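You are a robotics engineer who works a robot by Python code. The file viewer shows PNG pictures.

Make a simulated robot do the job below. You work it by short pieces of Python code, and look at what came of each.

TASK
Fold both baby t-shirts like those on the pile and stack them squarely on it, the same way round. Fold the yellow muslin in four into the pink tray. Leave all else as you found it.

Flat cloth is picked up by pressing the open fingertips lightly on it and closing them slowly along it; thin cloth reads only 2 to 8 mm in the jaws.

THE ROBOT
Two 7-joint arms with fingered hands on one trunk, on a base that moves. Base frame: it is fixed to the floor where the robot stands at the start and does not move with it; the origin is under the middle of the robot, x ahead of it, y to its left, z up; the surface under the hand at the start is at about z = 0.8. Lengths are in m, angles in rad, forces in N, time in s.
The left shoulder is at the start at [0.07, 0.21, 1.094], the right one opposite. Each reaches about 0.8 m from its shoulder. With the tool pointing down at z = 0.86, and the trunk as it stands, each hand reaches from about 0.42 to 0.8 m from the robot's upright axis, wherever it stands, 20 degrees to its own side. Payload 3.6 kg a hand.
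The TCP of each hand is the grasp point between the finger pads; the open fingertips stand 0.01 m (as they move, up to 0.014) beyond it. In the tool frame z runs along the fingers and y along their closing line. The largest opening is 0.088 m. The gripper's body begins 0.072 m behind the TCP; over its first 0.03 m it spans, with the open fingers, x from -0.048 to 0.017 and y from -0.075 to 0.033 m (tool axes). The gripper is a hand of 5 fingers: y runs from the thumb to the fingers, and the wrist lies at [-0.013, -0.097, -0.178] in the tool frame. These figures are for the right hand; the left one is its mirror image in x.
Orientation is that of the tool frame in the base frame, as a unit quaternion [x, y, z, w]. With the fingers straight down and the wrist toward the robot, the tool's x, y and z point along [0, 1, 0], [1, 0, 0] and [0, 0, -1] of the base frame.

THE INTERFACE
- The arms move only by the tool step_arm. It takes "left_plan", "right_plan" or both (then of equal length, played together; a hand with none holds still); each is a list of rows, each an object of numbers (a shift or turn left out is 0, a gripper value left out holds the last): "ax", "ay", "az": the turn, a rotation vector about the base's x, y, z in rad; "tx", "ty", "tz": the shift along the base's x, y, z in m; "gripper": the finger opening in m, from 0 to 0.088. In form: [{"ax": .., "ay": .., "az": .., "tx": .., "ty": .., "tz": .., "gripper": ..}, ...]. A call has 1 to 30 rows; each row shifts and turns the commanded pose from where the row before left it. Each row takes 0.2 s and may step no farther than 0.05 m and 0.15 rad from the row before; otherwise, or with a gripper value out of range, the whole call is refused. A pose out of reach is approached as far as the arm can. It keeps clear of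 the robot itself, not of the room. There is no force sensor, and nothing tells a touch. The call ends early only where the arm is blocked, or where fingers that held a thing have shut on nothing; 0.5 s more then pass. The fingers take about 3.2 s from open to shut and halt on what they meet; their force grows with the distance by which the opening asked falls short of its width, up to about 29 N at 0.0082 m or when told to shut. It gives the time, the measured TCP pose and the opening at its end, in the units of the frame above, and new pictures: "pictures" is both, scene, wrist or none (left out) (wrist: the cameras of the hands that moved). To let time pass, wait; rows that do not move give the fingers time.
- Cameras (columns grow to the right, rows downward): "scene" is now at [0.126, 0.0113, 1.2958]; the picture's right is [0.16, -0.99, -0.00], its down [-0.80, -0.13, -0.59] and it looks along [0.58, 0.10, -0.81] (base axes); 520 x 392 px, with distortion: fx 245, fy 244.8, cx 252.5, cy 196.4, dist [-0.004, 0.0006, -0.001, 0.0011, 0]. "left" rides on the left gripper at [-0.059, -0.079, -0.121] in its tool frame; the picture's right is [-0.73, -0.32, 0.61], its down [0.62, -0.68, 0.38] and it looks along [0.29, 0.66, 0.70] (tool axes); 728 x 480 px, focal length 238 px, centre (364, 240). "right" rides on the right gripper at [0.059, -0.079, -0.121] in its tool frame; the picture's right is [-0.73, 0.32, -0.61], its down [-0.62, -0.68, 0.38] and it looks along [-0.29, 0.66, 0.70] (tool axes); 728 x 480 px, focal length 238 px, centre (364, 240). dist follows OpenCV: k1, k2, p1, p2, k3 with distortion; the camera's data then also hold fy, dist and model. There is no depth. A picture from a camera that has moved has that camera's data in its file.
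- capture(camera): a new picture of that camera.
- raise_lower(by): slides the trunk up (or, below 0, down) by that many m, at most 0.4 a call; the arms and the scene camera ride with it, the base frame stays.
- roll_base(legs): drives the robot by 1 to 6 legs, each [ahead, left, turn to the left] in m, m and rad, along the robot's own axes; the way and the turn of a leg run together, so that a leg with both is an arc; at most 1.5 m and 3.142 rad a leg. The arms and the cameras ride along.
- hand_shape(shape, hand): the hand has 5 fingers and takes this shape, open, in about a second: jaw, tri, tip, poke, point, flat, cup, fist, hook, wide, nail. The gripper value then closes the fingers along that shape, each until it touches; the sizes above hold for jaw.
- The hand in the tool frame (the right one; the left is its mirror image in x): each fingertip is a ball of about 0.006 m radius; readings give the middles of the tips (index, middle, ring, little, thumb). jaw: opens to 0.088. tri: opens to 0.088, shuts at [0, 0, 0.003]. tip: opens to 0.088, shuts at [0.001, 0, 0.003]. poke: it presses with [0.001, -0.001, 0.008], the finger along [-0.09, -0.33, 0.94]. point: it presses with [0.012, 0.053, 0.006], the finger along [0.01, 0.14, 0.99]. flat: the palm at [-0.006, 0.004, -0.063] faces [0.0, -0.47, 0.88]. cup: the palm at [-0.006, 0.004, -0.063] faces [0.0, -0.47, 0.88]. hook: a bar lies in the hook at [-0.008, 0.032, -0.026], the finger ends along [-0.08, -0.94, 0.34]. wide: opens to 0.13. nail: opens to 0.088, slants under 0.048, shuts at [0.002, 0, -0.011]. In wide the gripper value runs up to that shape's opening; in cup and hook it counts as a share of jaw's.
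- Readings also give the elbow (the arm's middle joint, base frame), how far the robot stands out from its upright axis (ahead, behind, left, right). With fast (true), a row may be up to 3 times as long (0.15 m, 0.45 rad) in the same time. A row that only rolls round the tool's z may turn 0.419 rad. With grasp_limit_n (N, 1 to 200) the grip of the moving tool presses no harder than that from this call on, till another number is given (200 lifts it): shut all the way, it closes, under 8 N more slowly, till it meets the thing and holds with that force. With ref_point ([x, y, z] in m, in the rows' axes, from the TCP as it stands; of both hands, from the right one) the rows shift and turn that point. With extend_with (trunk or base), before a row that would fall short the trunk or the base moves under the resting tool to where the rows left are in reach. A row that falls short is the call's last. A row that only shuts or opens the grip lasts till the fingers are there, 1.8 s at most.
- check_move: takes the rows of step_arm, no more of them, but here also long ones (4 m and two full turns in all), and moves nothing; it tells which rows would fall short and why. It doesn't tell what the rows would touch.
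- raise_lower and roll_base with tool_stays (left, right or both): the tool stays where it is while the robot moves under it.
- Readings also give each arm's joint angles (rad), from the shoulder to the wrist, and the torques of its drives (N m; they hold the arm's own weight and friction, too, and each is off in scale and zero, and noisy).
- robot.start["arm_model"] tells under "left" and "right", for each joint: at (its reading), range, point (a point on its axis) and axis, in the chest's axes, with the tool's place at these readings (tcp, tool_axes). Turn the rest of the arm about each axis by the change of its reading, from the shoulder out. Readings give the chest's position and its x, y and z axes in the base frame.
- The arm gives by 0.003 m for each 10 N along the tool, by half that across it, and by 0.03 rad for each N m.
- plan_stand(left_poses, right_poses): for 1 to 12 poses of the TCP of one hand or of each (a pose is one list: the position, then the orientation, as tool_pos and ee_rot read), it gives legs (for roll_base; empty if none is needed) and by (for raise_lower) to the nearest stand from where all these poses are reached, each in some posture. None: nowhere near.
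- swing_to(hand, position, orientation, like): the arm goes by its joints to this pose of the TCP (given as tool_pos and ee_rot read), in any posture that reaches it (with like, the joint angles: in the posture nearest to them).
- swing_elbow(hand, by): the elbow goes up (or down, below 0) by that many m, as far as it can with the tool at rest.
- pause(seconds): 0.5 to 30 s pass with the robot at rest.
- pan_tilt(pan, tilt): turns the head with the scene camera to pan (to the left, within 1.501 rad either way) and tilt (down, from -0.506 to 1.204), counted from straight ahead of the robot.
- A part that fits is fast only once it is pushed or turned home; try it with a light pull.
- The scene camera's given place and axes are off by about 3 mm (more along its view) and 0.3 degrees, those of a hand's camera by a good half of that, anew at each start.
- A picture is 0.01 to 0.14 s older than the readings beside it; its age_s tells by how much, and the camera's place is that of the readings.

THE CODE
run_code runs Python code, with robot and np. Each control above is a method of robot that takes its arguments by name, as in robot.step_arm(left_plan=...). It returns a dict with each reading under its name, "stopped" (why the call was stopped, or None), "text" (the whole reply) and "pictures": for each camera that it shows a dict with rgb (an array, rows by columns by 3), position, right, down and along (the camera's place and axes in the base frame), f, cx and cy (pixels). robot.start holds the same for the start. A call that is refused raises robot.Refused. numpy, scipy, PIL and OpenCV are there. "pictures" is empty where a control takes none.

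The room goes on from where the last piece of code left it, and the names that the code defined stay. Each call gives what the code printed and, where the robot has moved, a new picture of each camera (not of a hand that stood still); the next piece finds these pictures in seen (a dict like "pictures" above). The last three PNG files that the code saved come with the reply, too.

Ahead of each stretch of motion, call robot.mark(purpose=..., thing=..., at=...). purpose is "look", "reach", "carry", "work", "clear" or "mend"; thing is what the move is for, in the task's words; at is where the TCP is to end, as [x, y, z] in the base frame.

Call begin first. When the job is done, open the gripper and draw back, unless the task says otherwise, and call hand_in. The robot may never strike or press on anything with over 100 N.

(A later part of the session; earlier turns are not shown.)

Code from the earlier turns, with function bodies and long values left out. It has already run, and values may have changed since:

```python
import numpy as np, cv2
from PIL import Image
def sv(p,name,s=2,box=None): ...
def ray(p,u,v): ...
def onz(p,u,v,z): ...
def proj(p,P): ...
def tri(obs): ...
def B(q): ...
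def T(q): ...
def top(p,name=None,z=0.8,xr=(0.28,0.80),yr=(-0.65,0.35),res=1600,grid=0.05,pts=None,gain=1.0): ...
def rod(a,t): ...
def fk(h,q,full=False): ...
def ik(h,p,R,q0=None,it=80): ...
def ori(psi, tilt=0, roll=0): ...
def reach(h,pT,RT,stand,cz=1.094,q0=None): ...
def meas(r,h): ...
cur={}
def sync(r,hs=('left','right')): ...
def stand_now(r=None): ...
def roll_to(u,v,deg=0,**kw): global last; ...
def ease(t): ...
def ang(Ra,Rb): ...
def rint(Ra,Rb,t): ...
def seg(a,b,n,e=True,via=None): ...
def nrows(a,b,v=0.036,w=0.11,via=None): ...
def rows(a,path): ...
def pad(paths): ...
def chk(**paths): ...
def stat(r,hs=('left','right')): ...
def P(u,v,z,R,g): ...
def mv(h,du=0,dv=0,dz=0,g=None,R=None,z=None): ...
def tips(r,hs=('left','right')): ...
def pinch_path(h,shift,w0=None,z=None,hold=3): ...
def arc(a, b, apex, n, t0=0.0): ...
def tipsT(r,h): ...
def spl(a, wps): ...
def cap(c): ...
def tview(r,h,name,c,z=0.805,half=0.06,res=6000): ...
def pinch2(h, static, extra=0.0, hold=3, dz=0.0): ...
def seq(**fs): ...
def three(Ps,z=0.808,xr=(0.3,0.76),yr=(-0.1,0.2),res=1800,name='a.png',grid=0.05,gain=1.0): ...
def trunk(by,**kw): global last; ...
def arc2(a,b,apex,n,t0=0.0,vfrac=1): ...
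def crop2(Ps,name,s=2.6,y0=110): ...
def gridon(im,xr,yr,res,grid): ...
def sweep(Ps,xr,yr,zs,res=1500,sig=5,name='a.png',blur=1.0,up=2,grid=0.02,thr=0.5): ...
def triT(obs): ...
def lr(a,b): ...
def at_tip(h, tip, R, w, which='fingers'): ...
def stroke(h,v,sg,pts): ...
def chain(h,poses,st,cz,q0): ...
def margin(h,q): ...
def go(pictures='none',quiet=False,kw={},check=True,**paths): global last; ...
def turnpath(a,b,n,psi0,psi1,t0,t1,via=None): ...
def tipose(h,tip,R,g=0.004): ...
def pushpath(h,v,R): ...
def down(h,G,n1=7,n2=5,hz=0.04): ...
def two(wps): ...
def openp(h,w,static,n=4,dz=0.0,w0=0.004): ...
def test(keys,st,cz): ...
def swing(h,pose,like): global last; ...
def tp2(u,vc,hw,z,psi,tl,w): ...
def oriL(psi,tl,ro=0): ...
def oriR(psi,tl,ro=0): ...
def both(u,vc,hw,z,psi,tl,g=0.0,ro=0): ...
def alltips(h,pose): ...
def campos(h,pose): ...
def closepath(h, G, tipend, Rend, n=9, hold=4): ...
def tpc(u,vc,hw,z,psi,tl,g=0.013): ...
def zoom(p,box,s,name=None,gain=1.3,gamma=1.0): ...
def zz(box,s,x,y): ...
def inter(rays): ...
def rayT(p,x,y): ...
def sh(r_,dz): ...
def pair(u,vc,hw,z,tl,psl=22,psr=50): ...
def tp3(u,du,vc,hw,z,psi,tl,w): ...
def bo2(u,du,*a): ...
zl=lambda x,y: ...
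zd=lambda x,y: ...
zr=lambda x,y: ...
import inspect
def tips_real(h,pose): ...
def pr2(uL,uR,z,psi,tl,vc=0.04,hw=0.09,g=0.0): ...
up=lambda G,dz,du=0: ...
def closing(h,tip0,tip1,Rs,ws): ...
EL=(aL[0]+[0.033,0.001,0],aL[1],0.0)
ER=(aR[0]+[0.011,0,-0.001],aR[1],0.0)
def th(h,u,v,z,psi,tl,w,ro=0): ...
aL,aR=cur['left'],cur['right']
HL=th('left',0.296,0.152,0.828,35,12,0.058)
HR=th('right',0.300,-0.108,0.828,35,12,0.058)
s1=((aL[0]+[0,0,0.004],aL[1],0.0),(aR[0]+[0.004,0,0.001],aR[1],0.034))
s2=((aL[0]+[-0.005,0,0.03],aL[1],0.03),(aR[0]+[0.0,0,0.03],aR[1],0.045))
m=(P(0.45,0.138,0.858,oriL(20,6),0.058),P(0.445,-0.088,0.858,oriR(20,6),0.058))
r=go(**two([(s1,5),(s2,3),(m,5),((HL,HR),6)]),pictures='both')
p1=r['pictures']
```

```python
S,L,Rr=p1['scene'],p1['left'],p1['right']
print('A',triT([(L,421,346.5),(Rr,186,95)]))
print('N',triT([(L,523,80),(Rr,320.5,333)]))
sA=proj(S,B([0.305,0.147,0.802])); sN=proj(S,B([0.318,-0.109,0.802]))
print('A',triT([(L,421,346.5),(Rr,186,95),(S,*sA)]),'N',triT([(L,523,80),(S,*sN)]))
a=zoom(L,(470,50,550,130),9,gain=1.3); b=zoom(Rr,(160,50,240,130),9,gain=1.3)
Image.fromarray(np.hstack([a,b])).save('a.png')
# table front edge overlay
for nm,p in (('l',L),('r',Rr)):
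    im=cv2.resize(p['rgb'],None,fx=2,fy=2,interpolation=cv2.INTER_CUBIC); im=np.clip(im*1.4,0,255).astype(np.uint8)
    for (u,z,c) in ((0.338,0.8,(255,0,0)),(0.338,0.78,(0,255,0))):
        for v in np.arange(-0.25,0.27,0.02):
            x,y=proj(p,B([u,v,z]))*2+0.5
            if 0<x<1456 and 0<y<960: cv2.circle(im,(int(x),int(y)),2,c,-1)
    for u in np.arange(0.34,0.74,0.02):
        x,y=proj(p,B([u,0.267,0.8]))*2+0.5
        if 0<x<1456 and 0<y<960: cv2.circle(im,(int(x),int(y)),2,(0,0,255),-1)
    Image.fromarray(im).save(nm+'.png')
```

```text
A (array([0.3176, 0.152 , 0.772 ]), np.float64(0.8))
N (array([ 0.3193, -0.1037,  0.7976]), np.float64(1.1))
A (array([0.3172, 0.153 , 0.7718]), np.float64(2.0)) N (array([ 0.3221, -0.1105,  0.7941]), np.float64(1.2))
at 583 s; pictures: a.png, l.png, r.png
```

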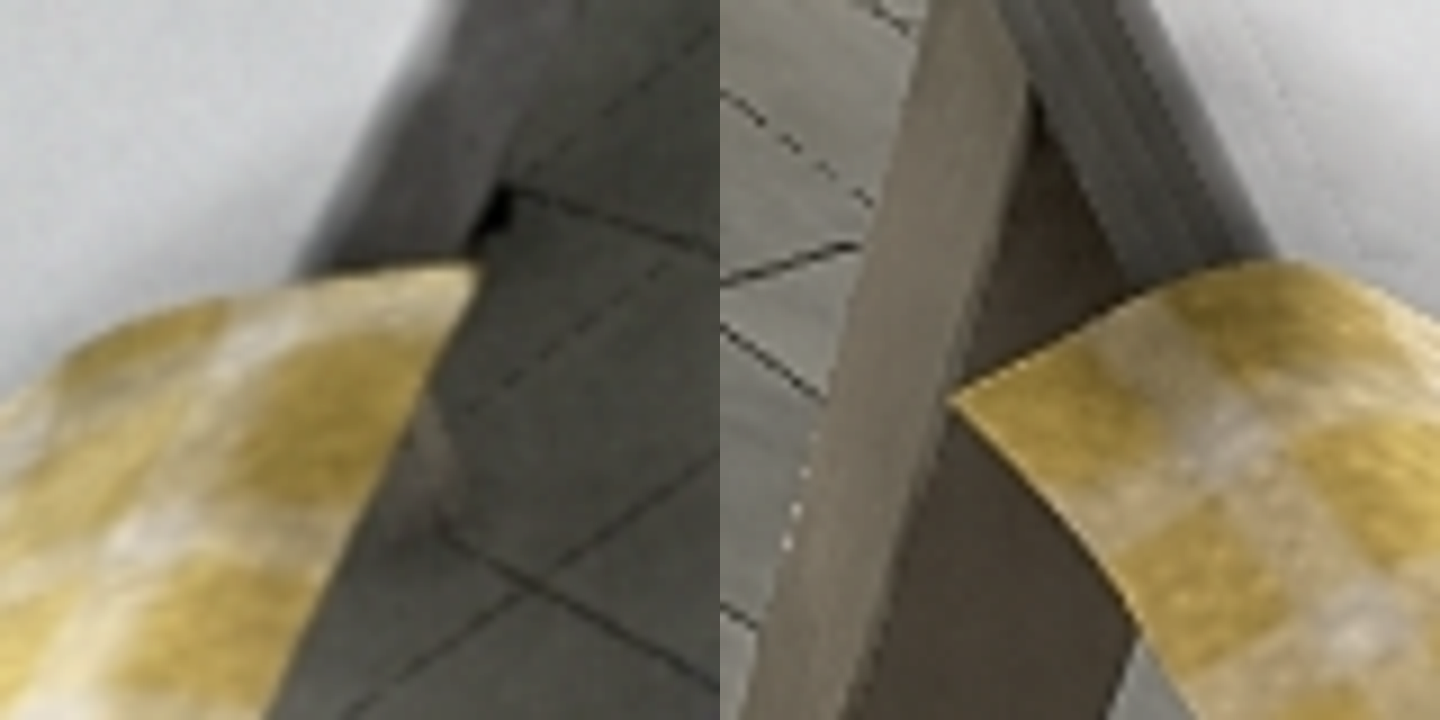

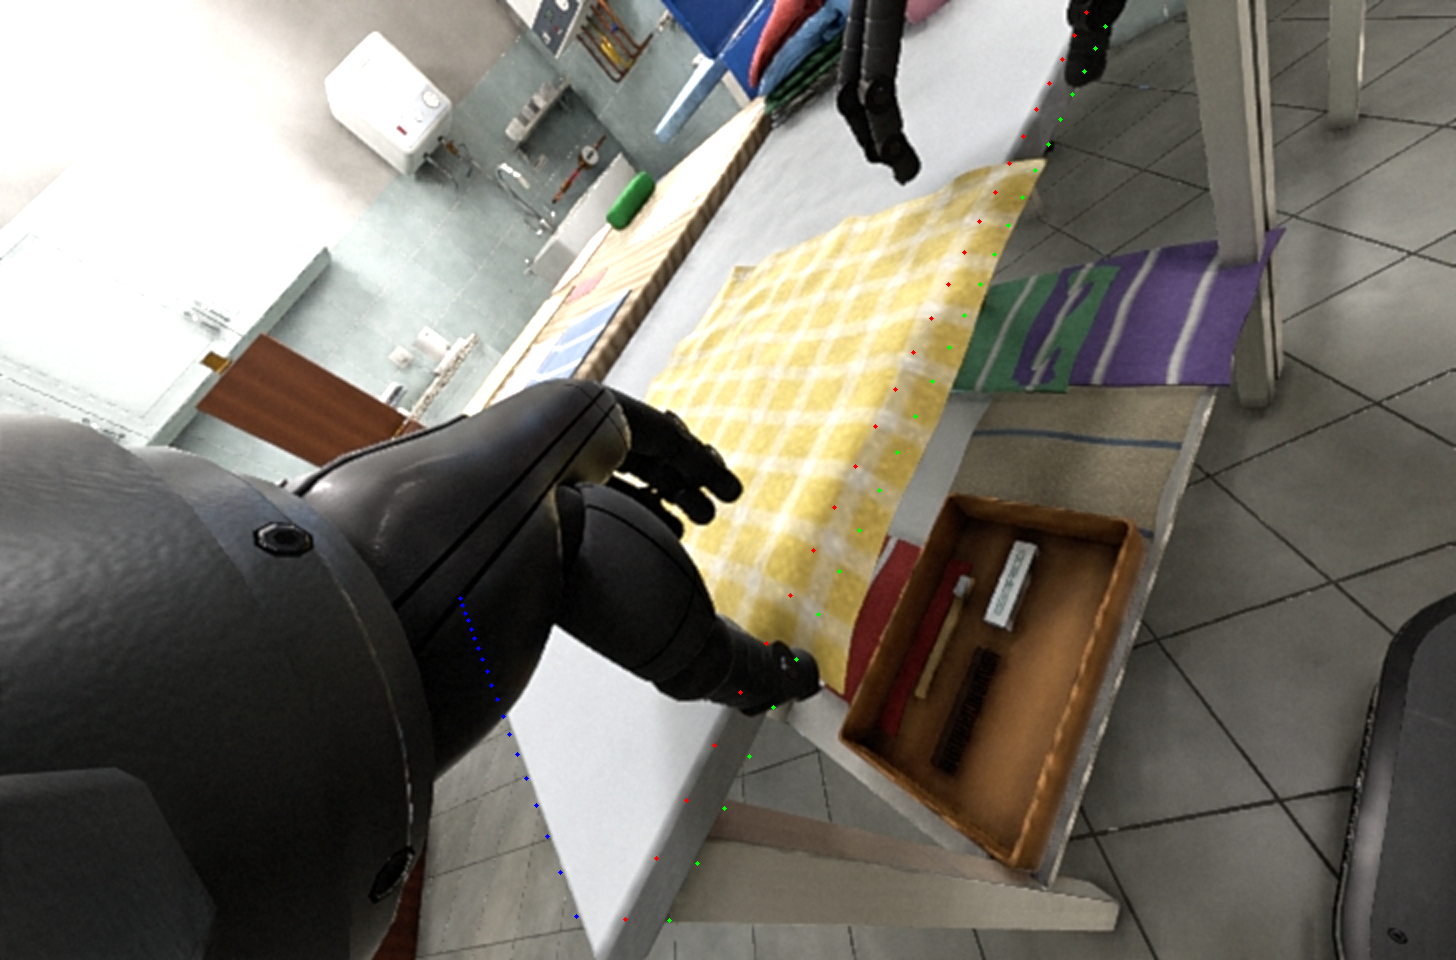

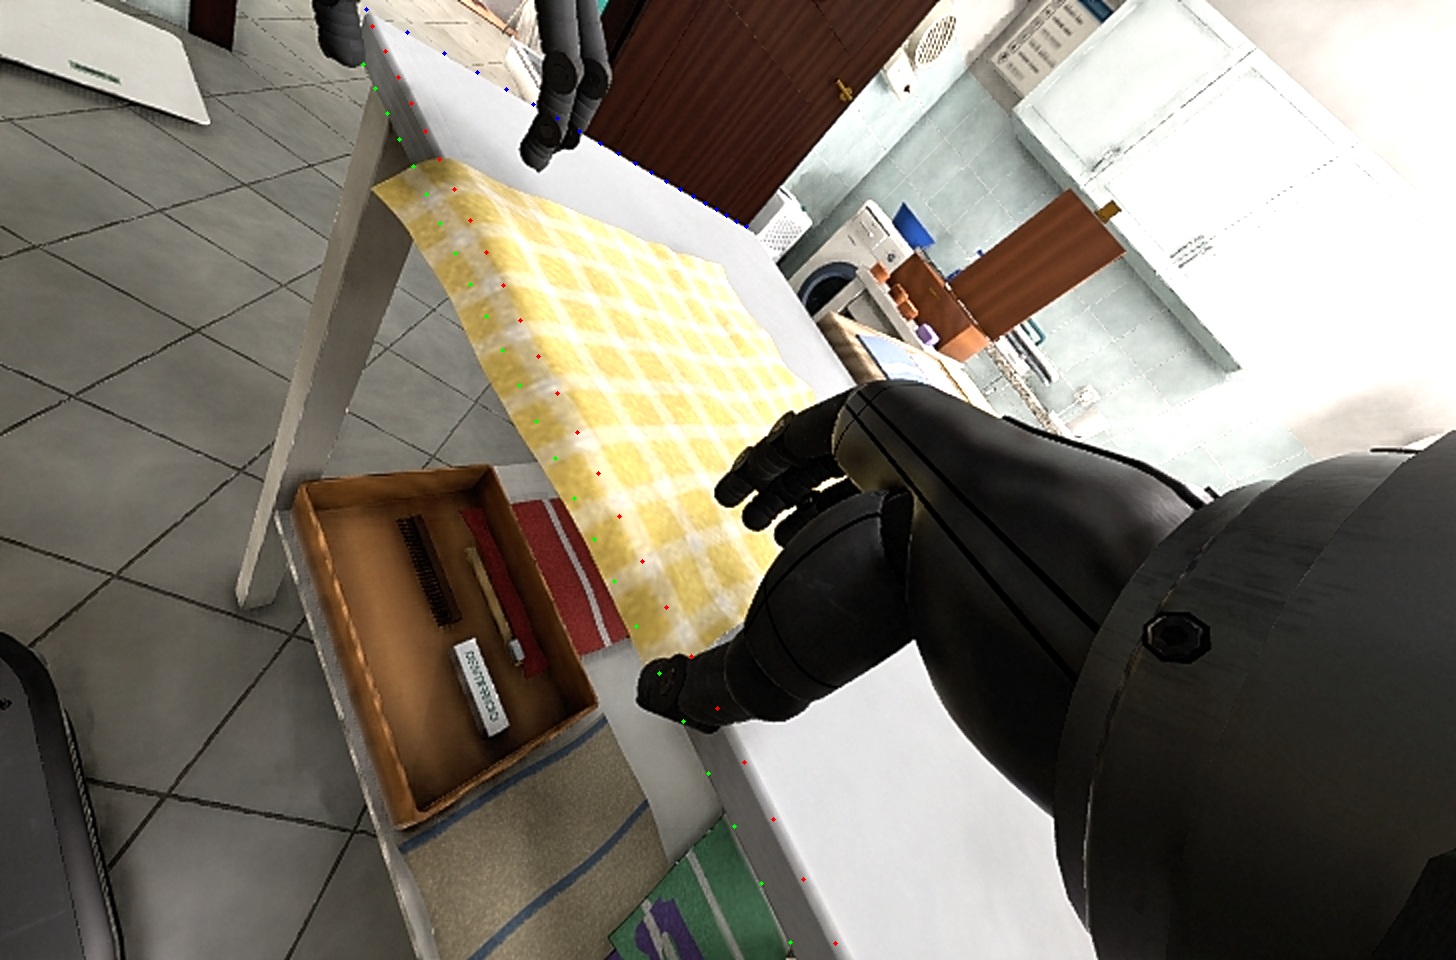

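```python
K0=(th('left',0.294,0.154,0.762,36,31,0.082),th('right',0.299,-0.109,0.781,36,27,0.060))
K1=(th('left',0.324,0.136,0.764,34,31,0.082),th('right',0.327,-0.093,0.783,34,27,0.060))
for K in (K0,K1): print(tips_real('left',K[0])[[0,1,2,4]].tolist(),tips_real('right',K[1])[[0,1,2,4]].tolist())
Km=(th('left',0.292,0.155,0.790,36,22,0.082),th('right',0.297,-0.110,0.800,36,20,0.060))
robot.mark(purpose='reach',thing='yellow muslin',at=B(K1[1][0]).tolist())
r=go(**two([(Km,4),(K0,3),(K1,5)]),pictures='both'); p1=r['pictures']; print(r['left_joint angles'],r['right_joint angles'])
print(tipsT(r,'left').tolist(),tipsT(r,'right').tolist())
crop2([(p1,'left'),(p1,'right')],'a.png',y0=170)
```

```text
[[0.3573, 0.1025, 0.8083], [0.3646, 0.1136, 0.81], [0.3723, 0.1251, 0.813], [0.295, 0.1543, 0.761]] [[0.3489, -0.0672, 0.8115], [0.3563, -0.0782, 0.8133], [0.3642, -0.0897, 0.8162], [0.2999, -0.1093, 0.7799]]
[[0.3891, 0.0867, 0.8103], [0.396, 0.098, 0.812], [0.4033, 0.1099, 0.815], [0.325, 0.1363, 0.763]] [[0.3783, -0.053, 0.8135], [0.3854, -0.0642, 0.8153], [0.3928, -0.076, 0.8182], [0.3279, -0.0934, 0.7819]]
left p [0.3568 0.1132 0.7914] err mm [-0.1 -0.6  1.2] ang 0.009 w 0.0814 tq [6.06, 4.73, 3.53, 4.45, -0.52, -0.23, 0.06]
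right p [ 0.3527 -0.0751  0.8022] err mm [-0.5  0.2  0.8] ang 0.006 w 0.0574 tq [5.7, 3.49, 4.59, 5.08, -0.47, 0.14, 0.09]
[0.579, 1.054, -1.566, 2.196, -0.77, -0.651, 1.663] [0.403, 1.019, -1.34, 2.281, -0.49, -0.721, 1.34]
[[0.386, 0.0867, 0.8106], [0.3974, 0.0967, 0.8113], [0.4034, 0.1085, 0.8148], [0.4029, 0.1249, 0.8273], [0.3239, 0.1362, 0.7652]] [[0.3776, -0.0527, 0.8153], [0.3855, -0.0637, 0.8159], [0.3927, -0.0755, 0.8175], [0.3962, -0.0892, 0.8287], [0.3267, -0.092, 0.7837]]
at 586 s; pictures: scene, right, left, a.png
```

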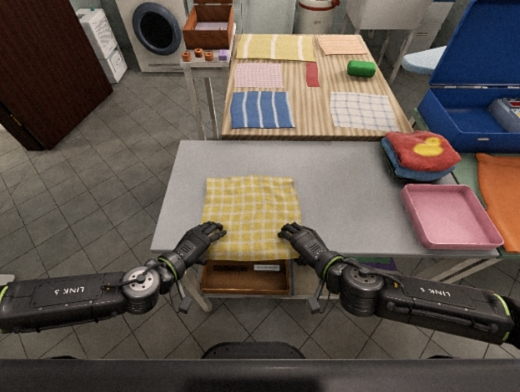

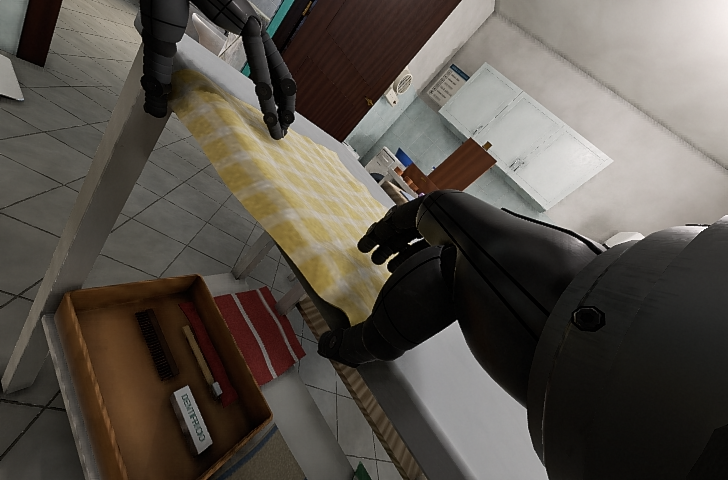

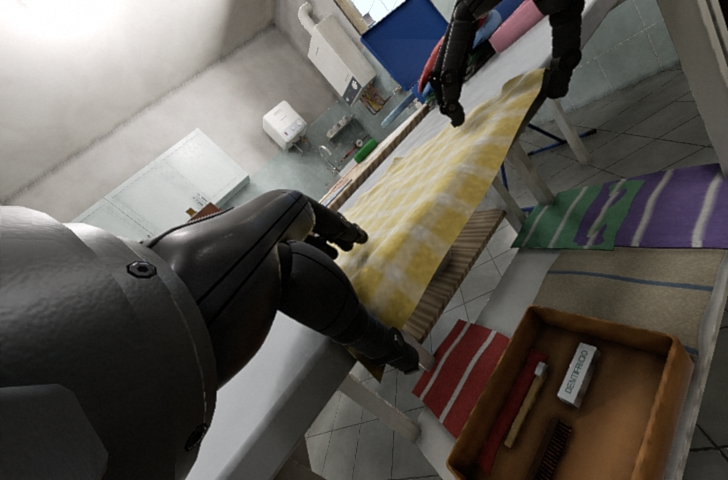

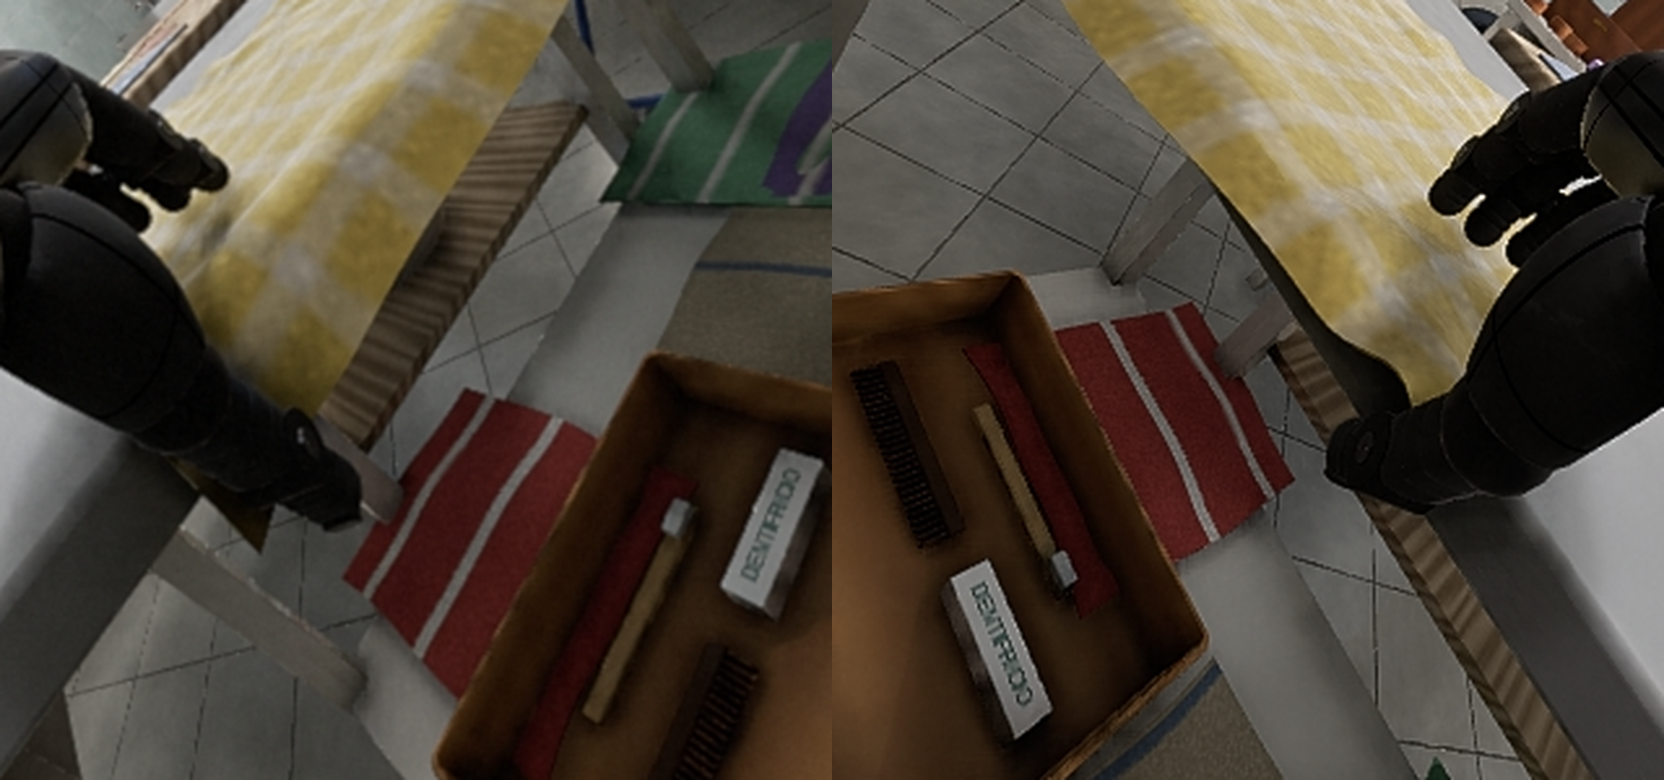

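```python
def fg(h,u,v,z,psi,tl,w,ro=0):
    return at_tip(h,[u,v,z],oriL(psi,tl,ro) if h=='left' else oriR(psi,tl,ro),w,'fingers')
L1=fg('left',0.358,0.112,0.8125,34,24,0.070); L2=fg('left',0.357,0.113,0.8068,34,24,0.070); L3=fg('left',0.381,0.111,0.8068,34,24,0.070)
R2=th('right',0.326,-0.093,0.788,34,27,0.034)
for q in (L1,L2,L3): print(tips_real('left',q)[[0,1,4]].tolist())
print(tips_real('right',R2)[[0,1,4]].tolist())
robot.mark(purpose='mend',thing='yellow muslin',at=B(L3[0]).tolist())
pl_=spl(cur['left'],[(L1,5),(L2,2),(L3,6)])
a=cur['right']; pr_=[a]*7+[th('right',0.327-0.001*t,-0.093,0.783+0.005*t,34,27,0.060-0.026*t) for t in np.linspace(1/6,1,6)]
r=go(left=pl_,right=pr_,pictures='both'); p1=r['pictures']
print(tipsT(r,'left').tolist(),tipsT(r,'right').tolist())
crop2([(p1,'left'),(p1,'right')],'a.png',y0=170)
a=zoom(p1['left'],(430,30,610,170),4.5,gain=1.4); b=zoom(p1['right'],(120,30,300,170),4.5,gain=1.4)
Image.fromarray(np.hstack([a,b])).save('b.png')
```

```text
[[0.3542, 0.1067, 0.811], [0.3613, 0.118, 0.8128], [0.2949, 0.1531, 0.7788]]
[[0.3532, 0.1077, 0.8053], [0.3603, 0.119, 0.8071], [0.2939, 0.1541, 0.7731]]
[[0.3772, 0.1057, 0.8053], [0.3843, 0.117, 0.8071], [0.3179, 0.1521, 0.7731]]
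[[0.3581, -0.0659, 0.8067], [0.3652, -0.0772, 0.8085], [0.3269, -0.0934, 0.7869]]
left p [0.3479 0.1311 0.7937] err mm [0.1 0.1 0.8] ang 0.006 w 0.07 tq [6.61, 5.04, 3.48, 4.46, -0.46, -0.1, 0.09]
right p [ 0.3427 -0.0815  0.8006] err mm [0.1 0.3 0.1] ang 0.004 w 0.0277 tq [5.11, 4.86, 4.15, 4.81, -0.39, 0.07, 0.06]
[[0.3768, 0.1054, 0.8075], [0.3847, 0.1168, 0.8076], [0.3911, 0.1292, 0.8106], [0.3943, 0.1421, 0.821], [0.3181, 0.1515, 0.7741]] [[0.3538, -0.0684, 0.8063], [0.3633, -0.0785, 0.8077], [0.3687, -0.0911, 0.8074], [0.3739, -0.1041, 0.8185], [0.3336, -0.086, 0.7956]]
at 589 s; pictures: scene, right, left, a.png, b.png
```

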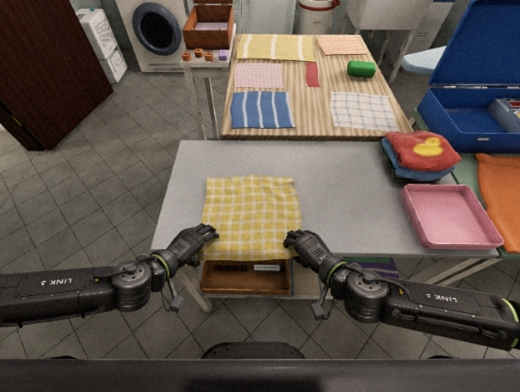

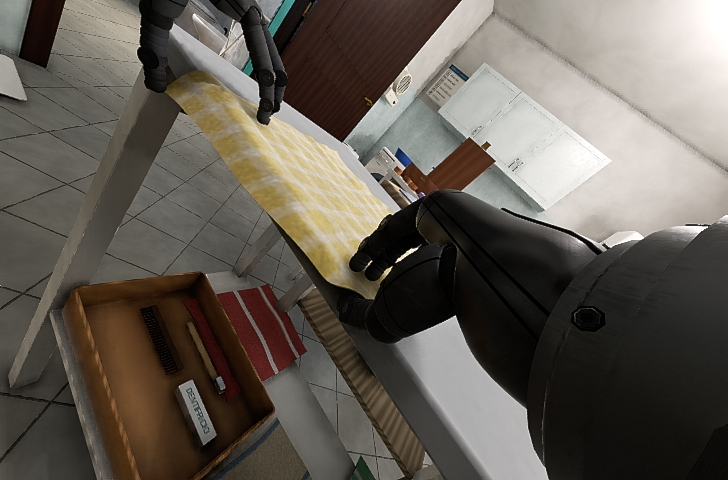

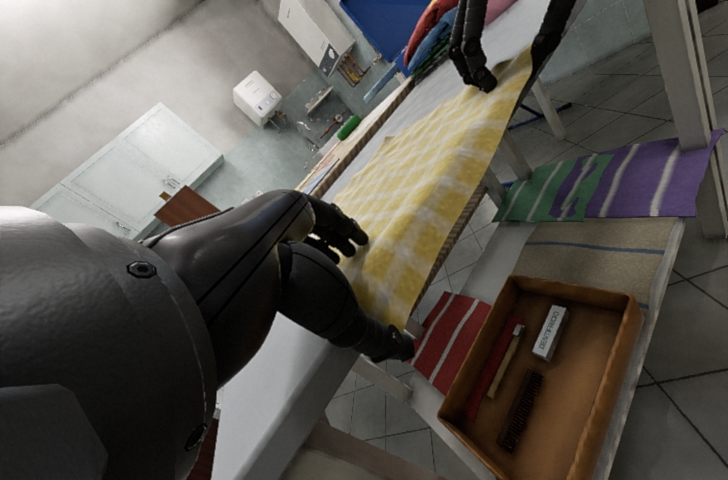

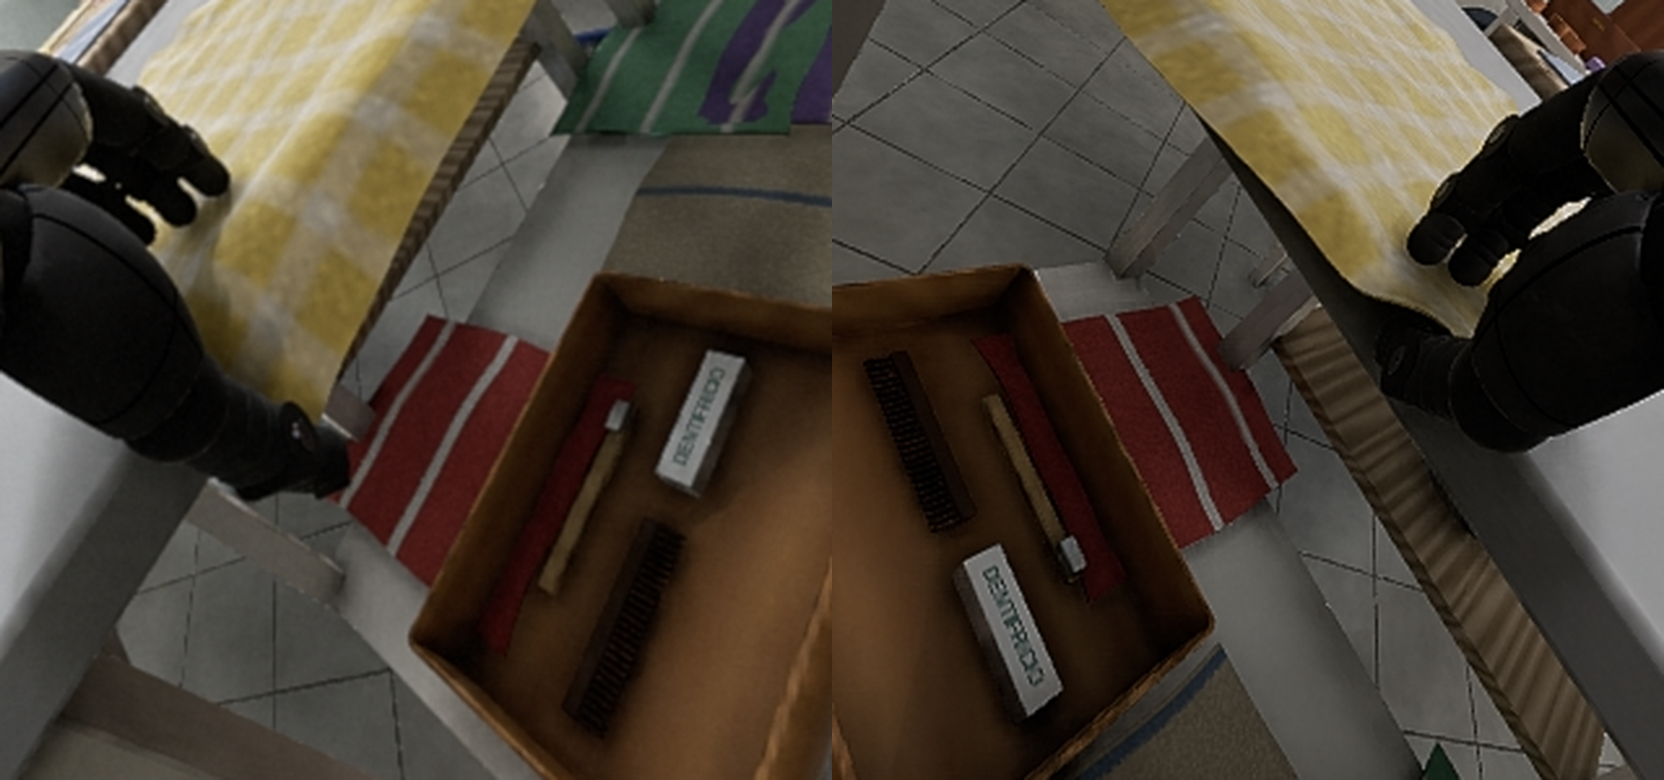

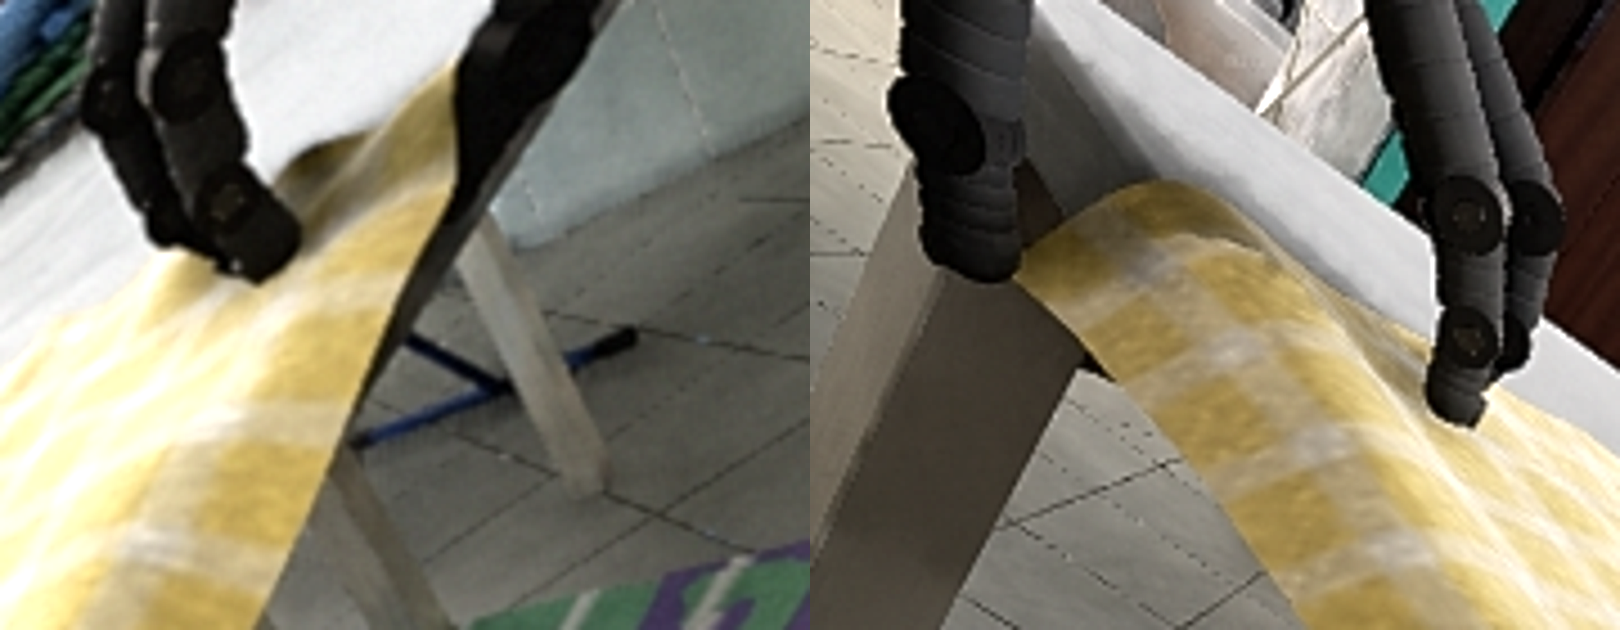

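```python
o,d=np.array(p1['right']['position']),None
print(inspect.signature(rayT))
A0=th('left',0.300,0.162,0.7665,44,44,0.054); A1=th('left',0.328,0.137,0.768,44,46,0.050)
for q in (A0,A1): print(tips_real('left',q)[[0,1,2,4]].tolist())
Lup=(cur['left'][0]+[-0.008,0.004,0.004],cur['left'][1],0.068)
pl_=spl(cur['left'],[(Lup,2),(A0,5),(A1,5)])
pl_=[(p,R,w) for (p,R,_),w in zip(pl_,[0.070,0.070,0.066,0.062,0.058,0.054,0.054,0.054,0.050,0.050,0.050,0.050])]
pr_=[fg('right',0.357,-0.075,0.8073,34,26,0.027),fg('right',0.353,-0.077,0.8073,34,25,0.022),fg('right',0.349,-0.080,0.8075,34,24,0.017),fg('right',0.345,-0.083,0.8078,34,23,0.013)]
e=fg('right',0.340,-0.086,0.809,34,22,0.006); pr_+=[((e[0]+pr_[-1][0])/2,e[1],0.0)]+[(e[0],e[1],0.0)]*7
robot.mark(purpose='reach',thing='yellow muslin',at=B(A1[0]).tolist())
r=go(left=pl_,right=pr_,pictures='both'); p1=r['pictures']; print(r['left_joint angles'])
print(tipsT(r,'left').tolist(),tipsT(r,'right').tolist())
crop2([(p1,'left'),(p1,'right')],'a.png',y0=170)
a=zoom(p1['left'],(430,0,650,170),3.7,gain=1.4); b=zoom(p1['right'],(100,10,320,180),3.7,gain=1.4)
Image.fromarray(np.hstack([a,b])).save('b.png')
```

```text
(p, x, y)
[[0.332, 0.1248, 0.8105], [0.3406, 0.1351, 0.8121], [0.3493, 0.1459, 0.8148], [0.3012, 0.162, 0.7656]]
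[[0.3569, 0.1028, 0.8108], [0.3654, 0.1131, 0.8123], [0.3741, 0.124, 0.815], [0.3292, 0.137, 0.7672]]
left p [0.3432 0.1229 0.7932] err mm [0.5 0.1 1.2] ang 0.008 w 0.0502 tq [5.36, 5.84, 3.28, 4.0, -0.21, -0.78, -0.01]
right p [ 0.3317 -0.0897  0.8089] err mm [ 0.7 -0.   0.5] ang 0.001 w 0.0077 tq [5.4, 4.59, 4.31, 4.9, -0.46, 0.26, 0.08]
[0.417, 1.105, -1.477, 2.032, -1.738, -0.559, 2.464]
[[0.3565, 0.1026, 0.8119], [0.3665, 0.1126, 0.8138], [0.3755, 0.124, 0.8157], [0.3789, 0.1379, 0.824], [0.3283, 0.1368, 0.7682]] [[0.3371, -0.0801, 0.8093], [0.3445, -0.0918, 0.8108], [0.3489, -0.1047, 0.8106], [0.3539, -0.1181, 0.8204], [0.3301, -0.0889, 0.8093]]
at 592 s; pictures: scene, right, left, a.png, b.png
```

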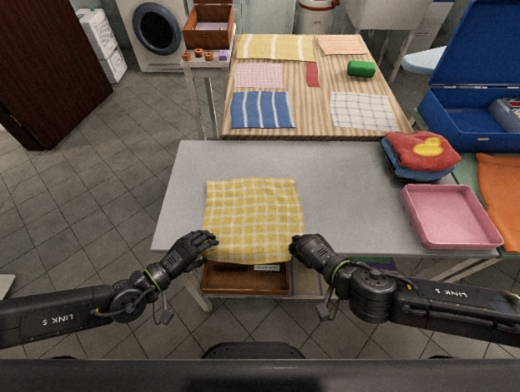

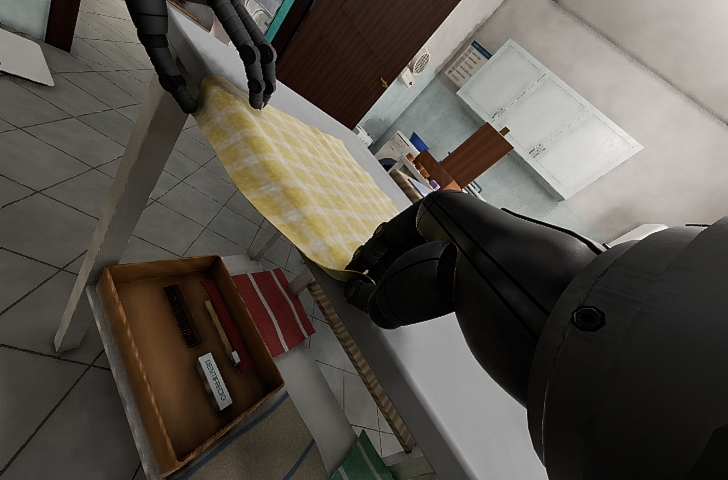

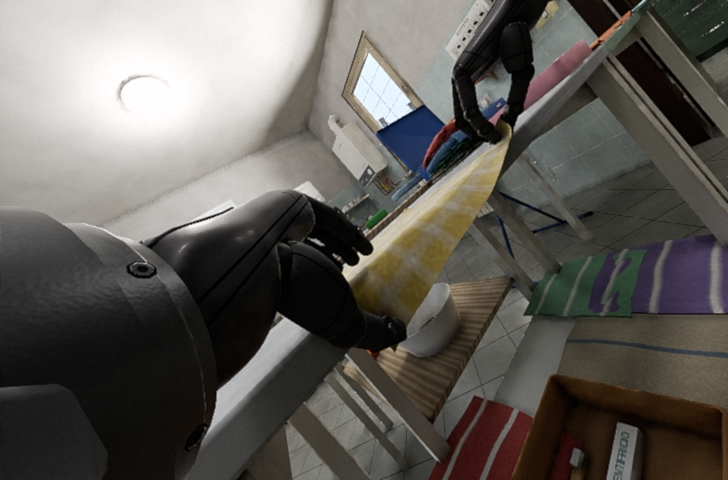

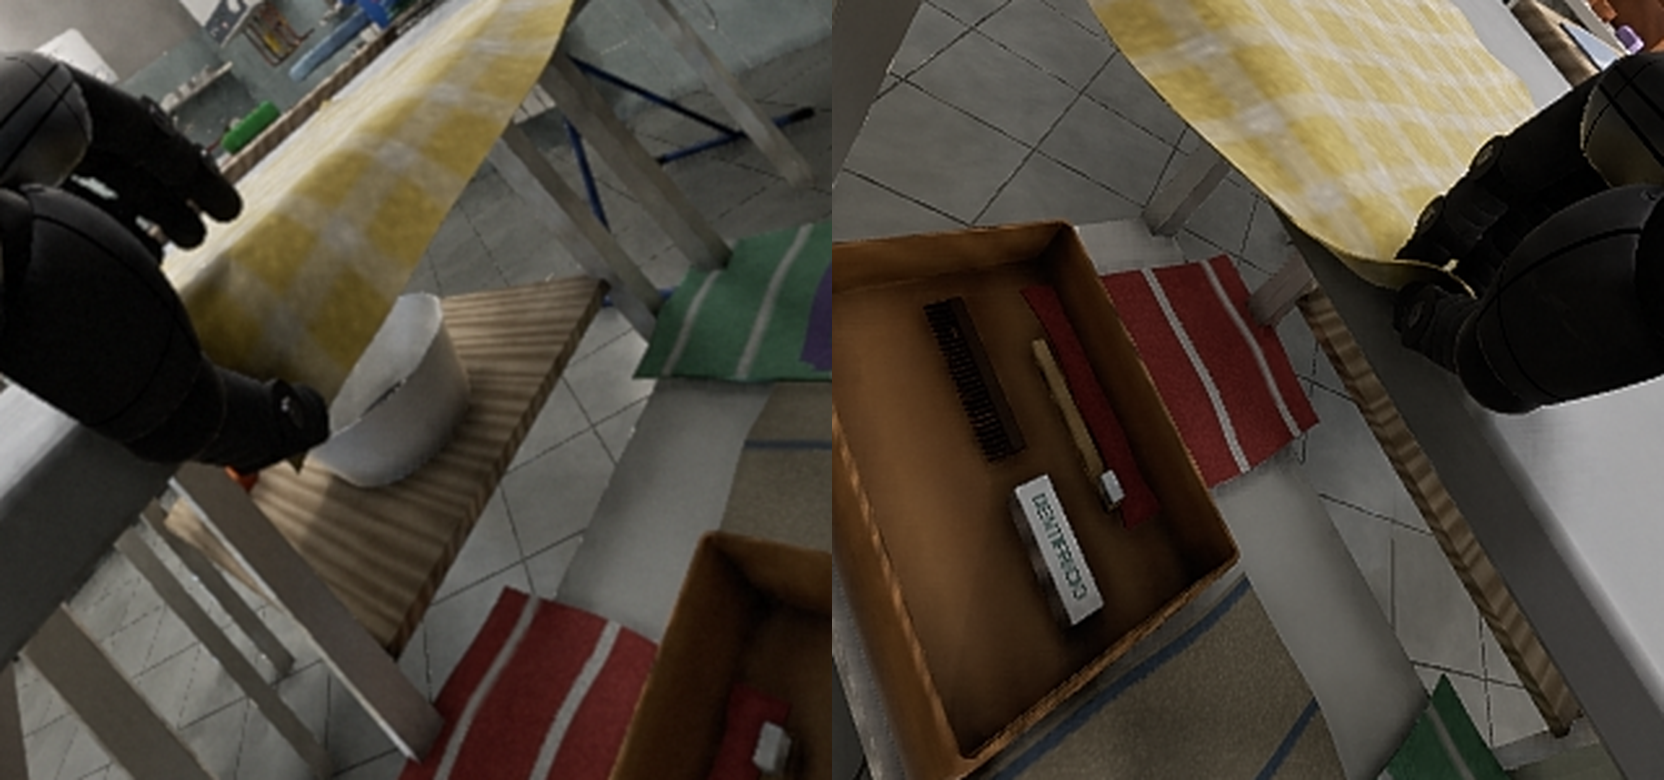

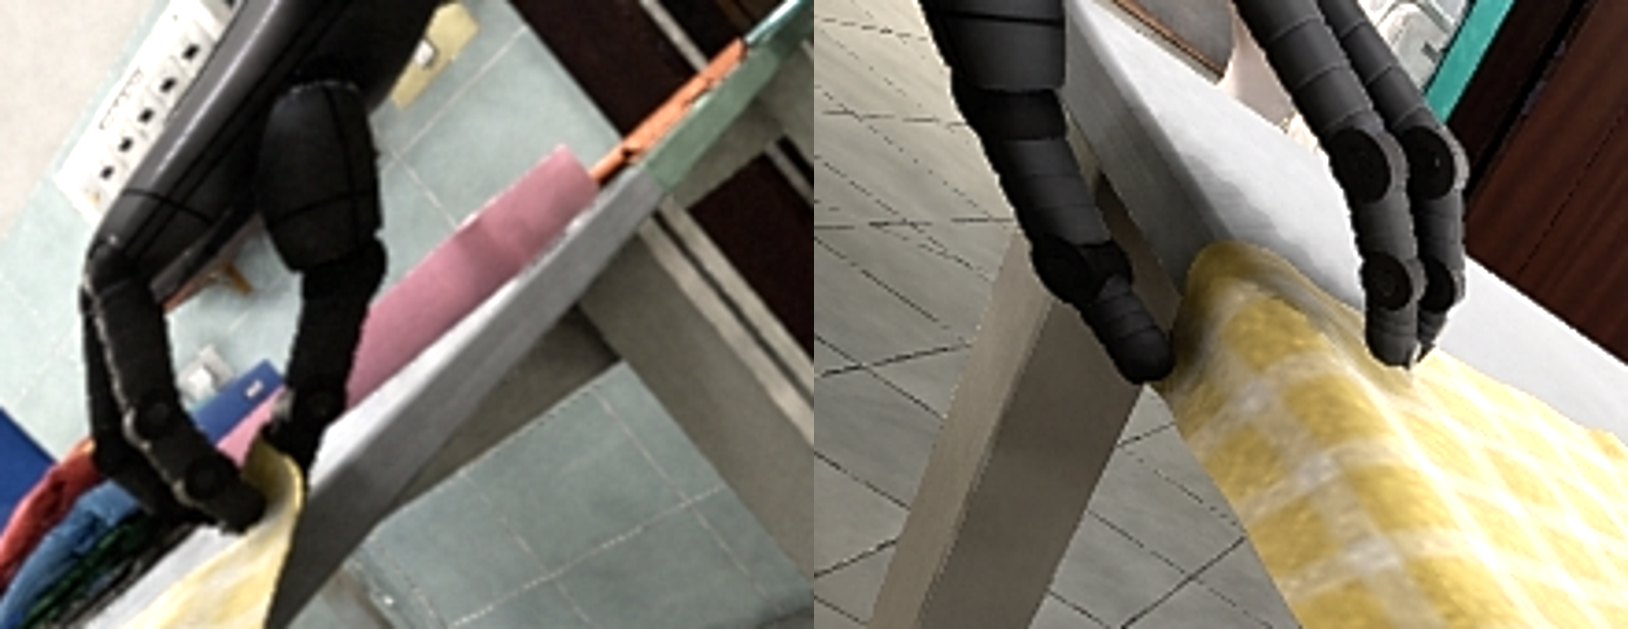

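```python
a=cur['right']; ER=(np.array([0.345,-0.096,0.865]),oriR(34,20),0.0)
A2=th('left',0.312,0.138,0.752,44,46,0.072); print(tips_real('left',A2)[[0,1,2,4]].tolist())
r=go(left=seg(cur['left'],A2,7),right=seg(a,ER,7),pictures='both'); p1=r['pictures']; print(r['left_joint angles'])
print(tipsT(r,'left').tolist())
crop2([(p1,'left'),(p1,'right')],'a.png',y0=170)
b=zoom(p1['right'],(100,10,360,230),4.5,'b.png',gain=1.4)
```

```text
[[0.3519, 0.0932, 0.8106], [0.3604, 0.1035, 0.8121], [0.3691, 0.1144, 0.8148], [0.3132, 0.138, 0.7512]]
left p [0.3328 0.1184 0.7851] err mm [ 0.6 -0.1  1.1] ang 0.008 w 0.0722 tq [4.59, 5.73, 2.75, 3.96, -0.36, -0.83, 0.09]
right p [ 0.3452 -0.0956  0.8652] err mm [0.2 0.4 0.2] ang 0.005 w 0.0077 tq [6.9, 4.64, 4.86, 4.49, -0.35, 0.3, 0.03]
[0.391, 1.087, -1.487, 2.025, -1.749, -0.581, 2.445]
[[0.3516, 0.0936, 0.8127], [0.3616, 0.1031, 0.8134], [0.3699, 0.1143, 0.816], [0.3711, 0.1305, 0.8221], [0.3135, 0.1376, 0.7516]]
at 594 s; pictures: scene, right, left, a.png, b.png
```

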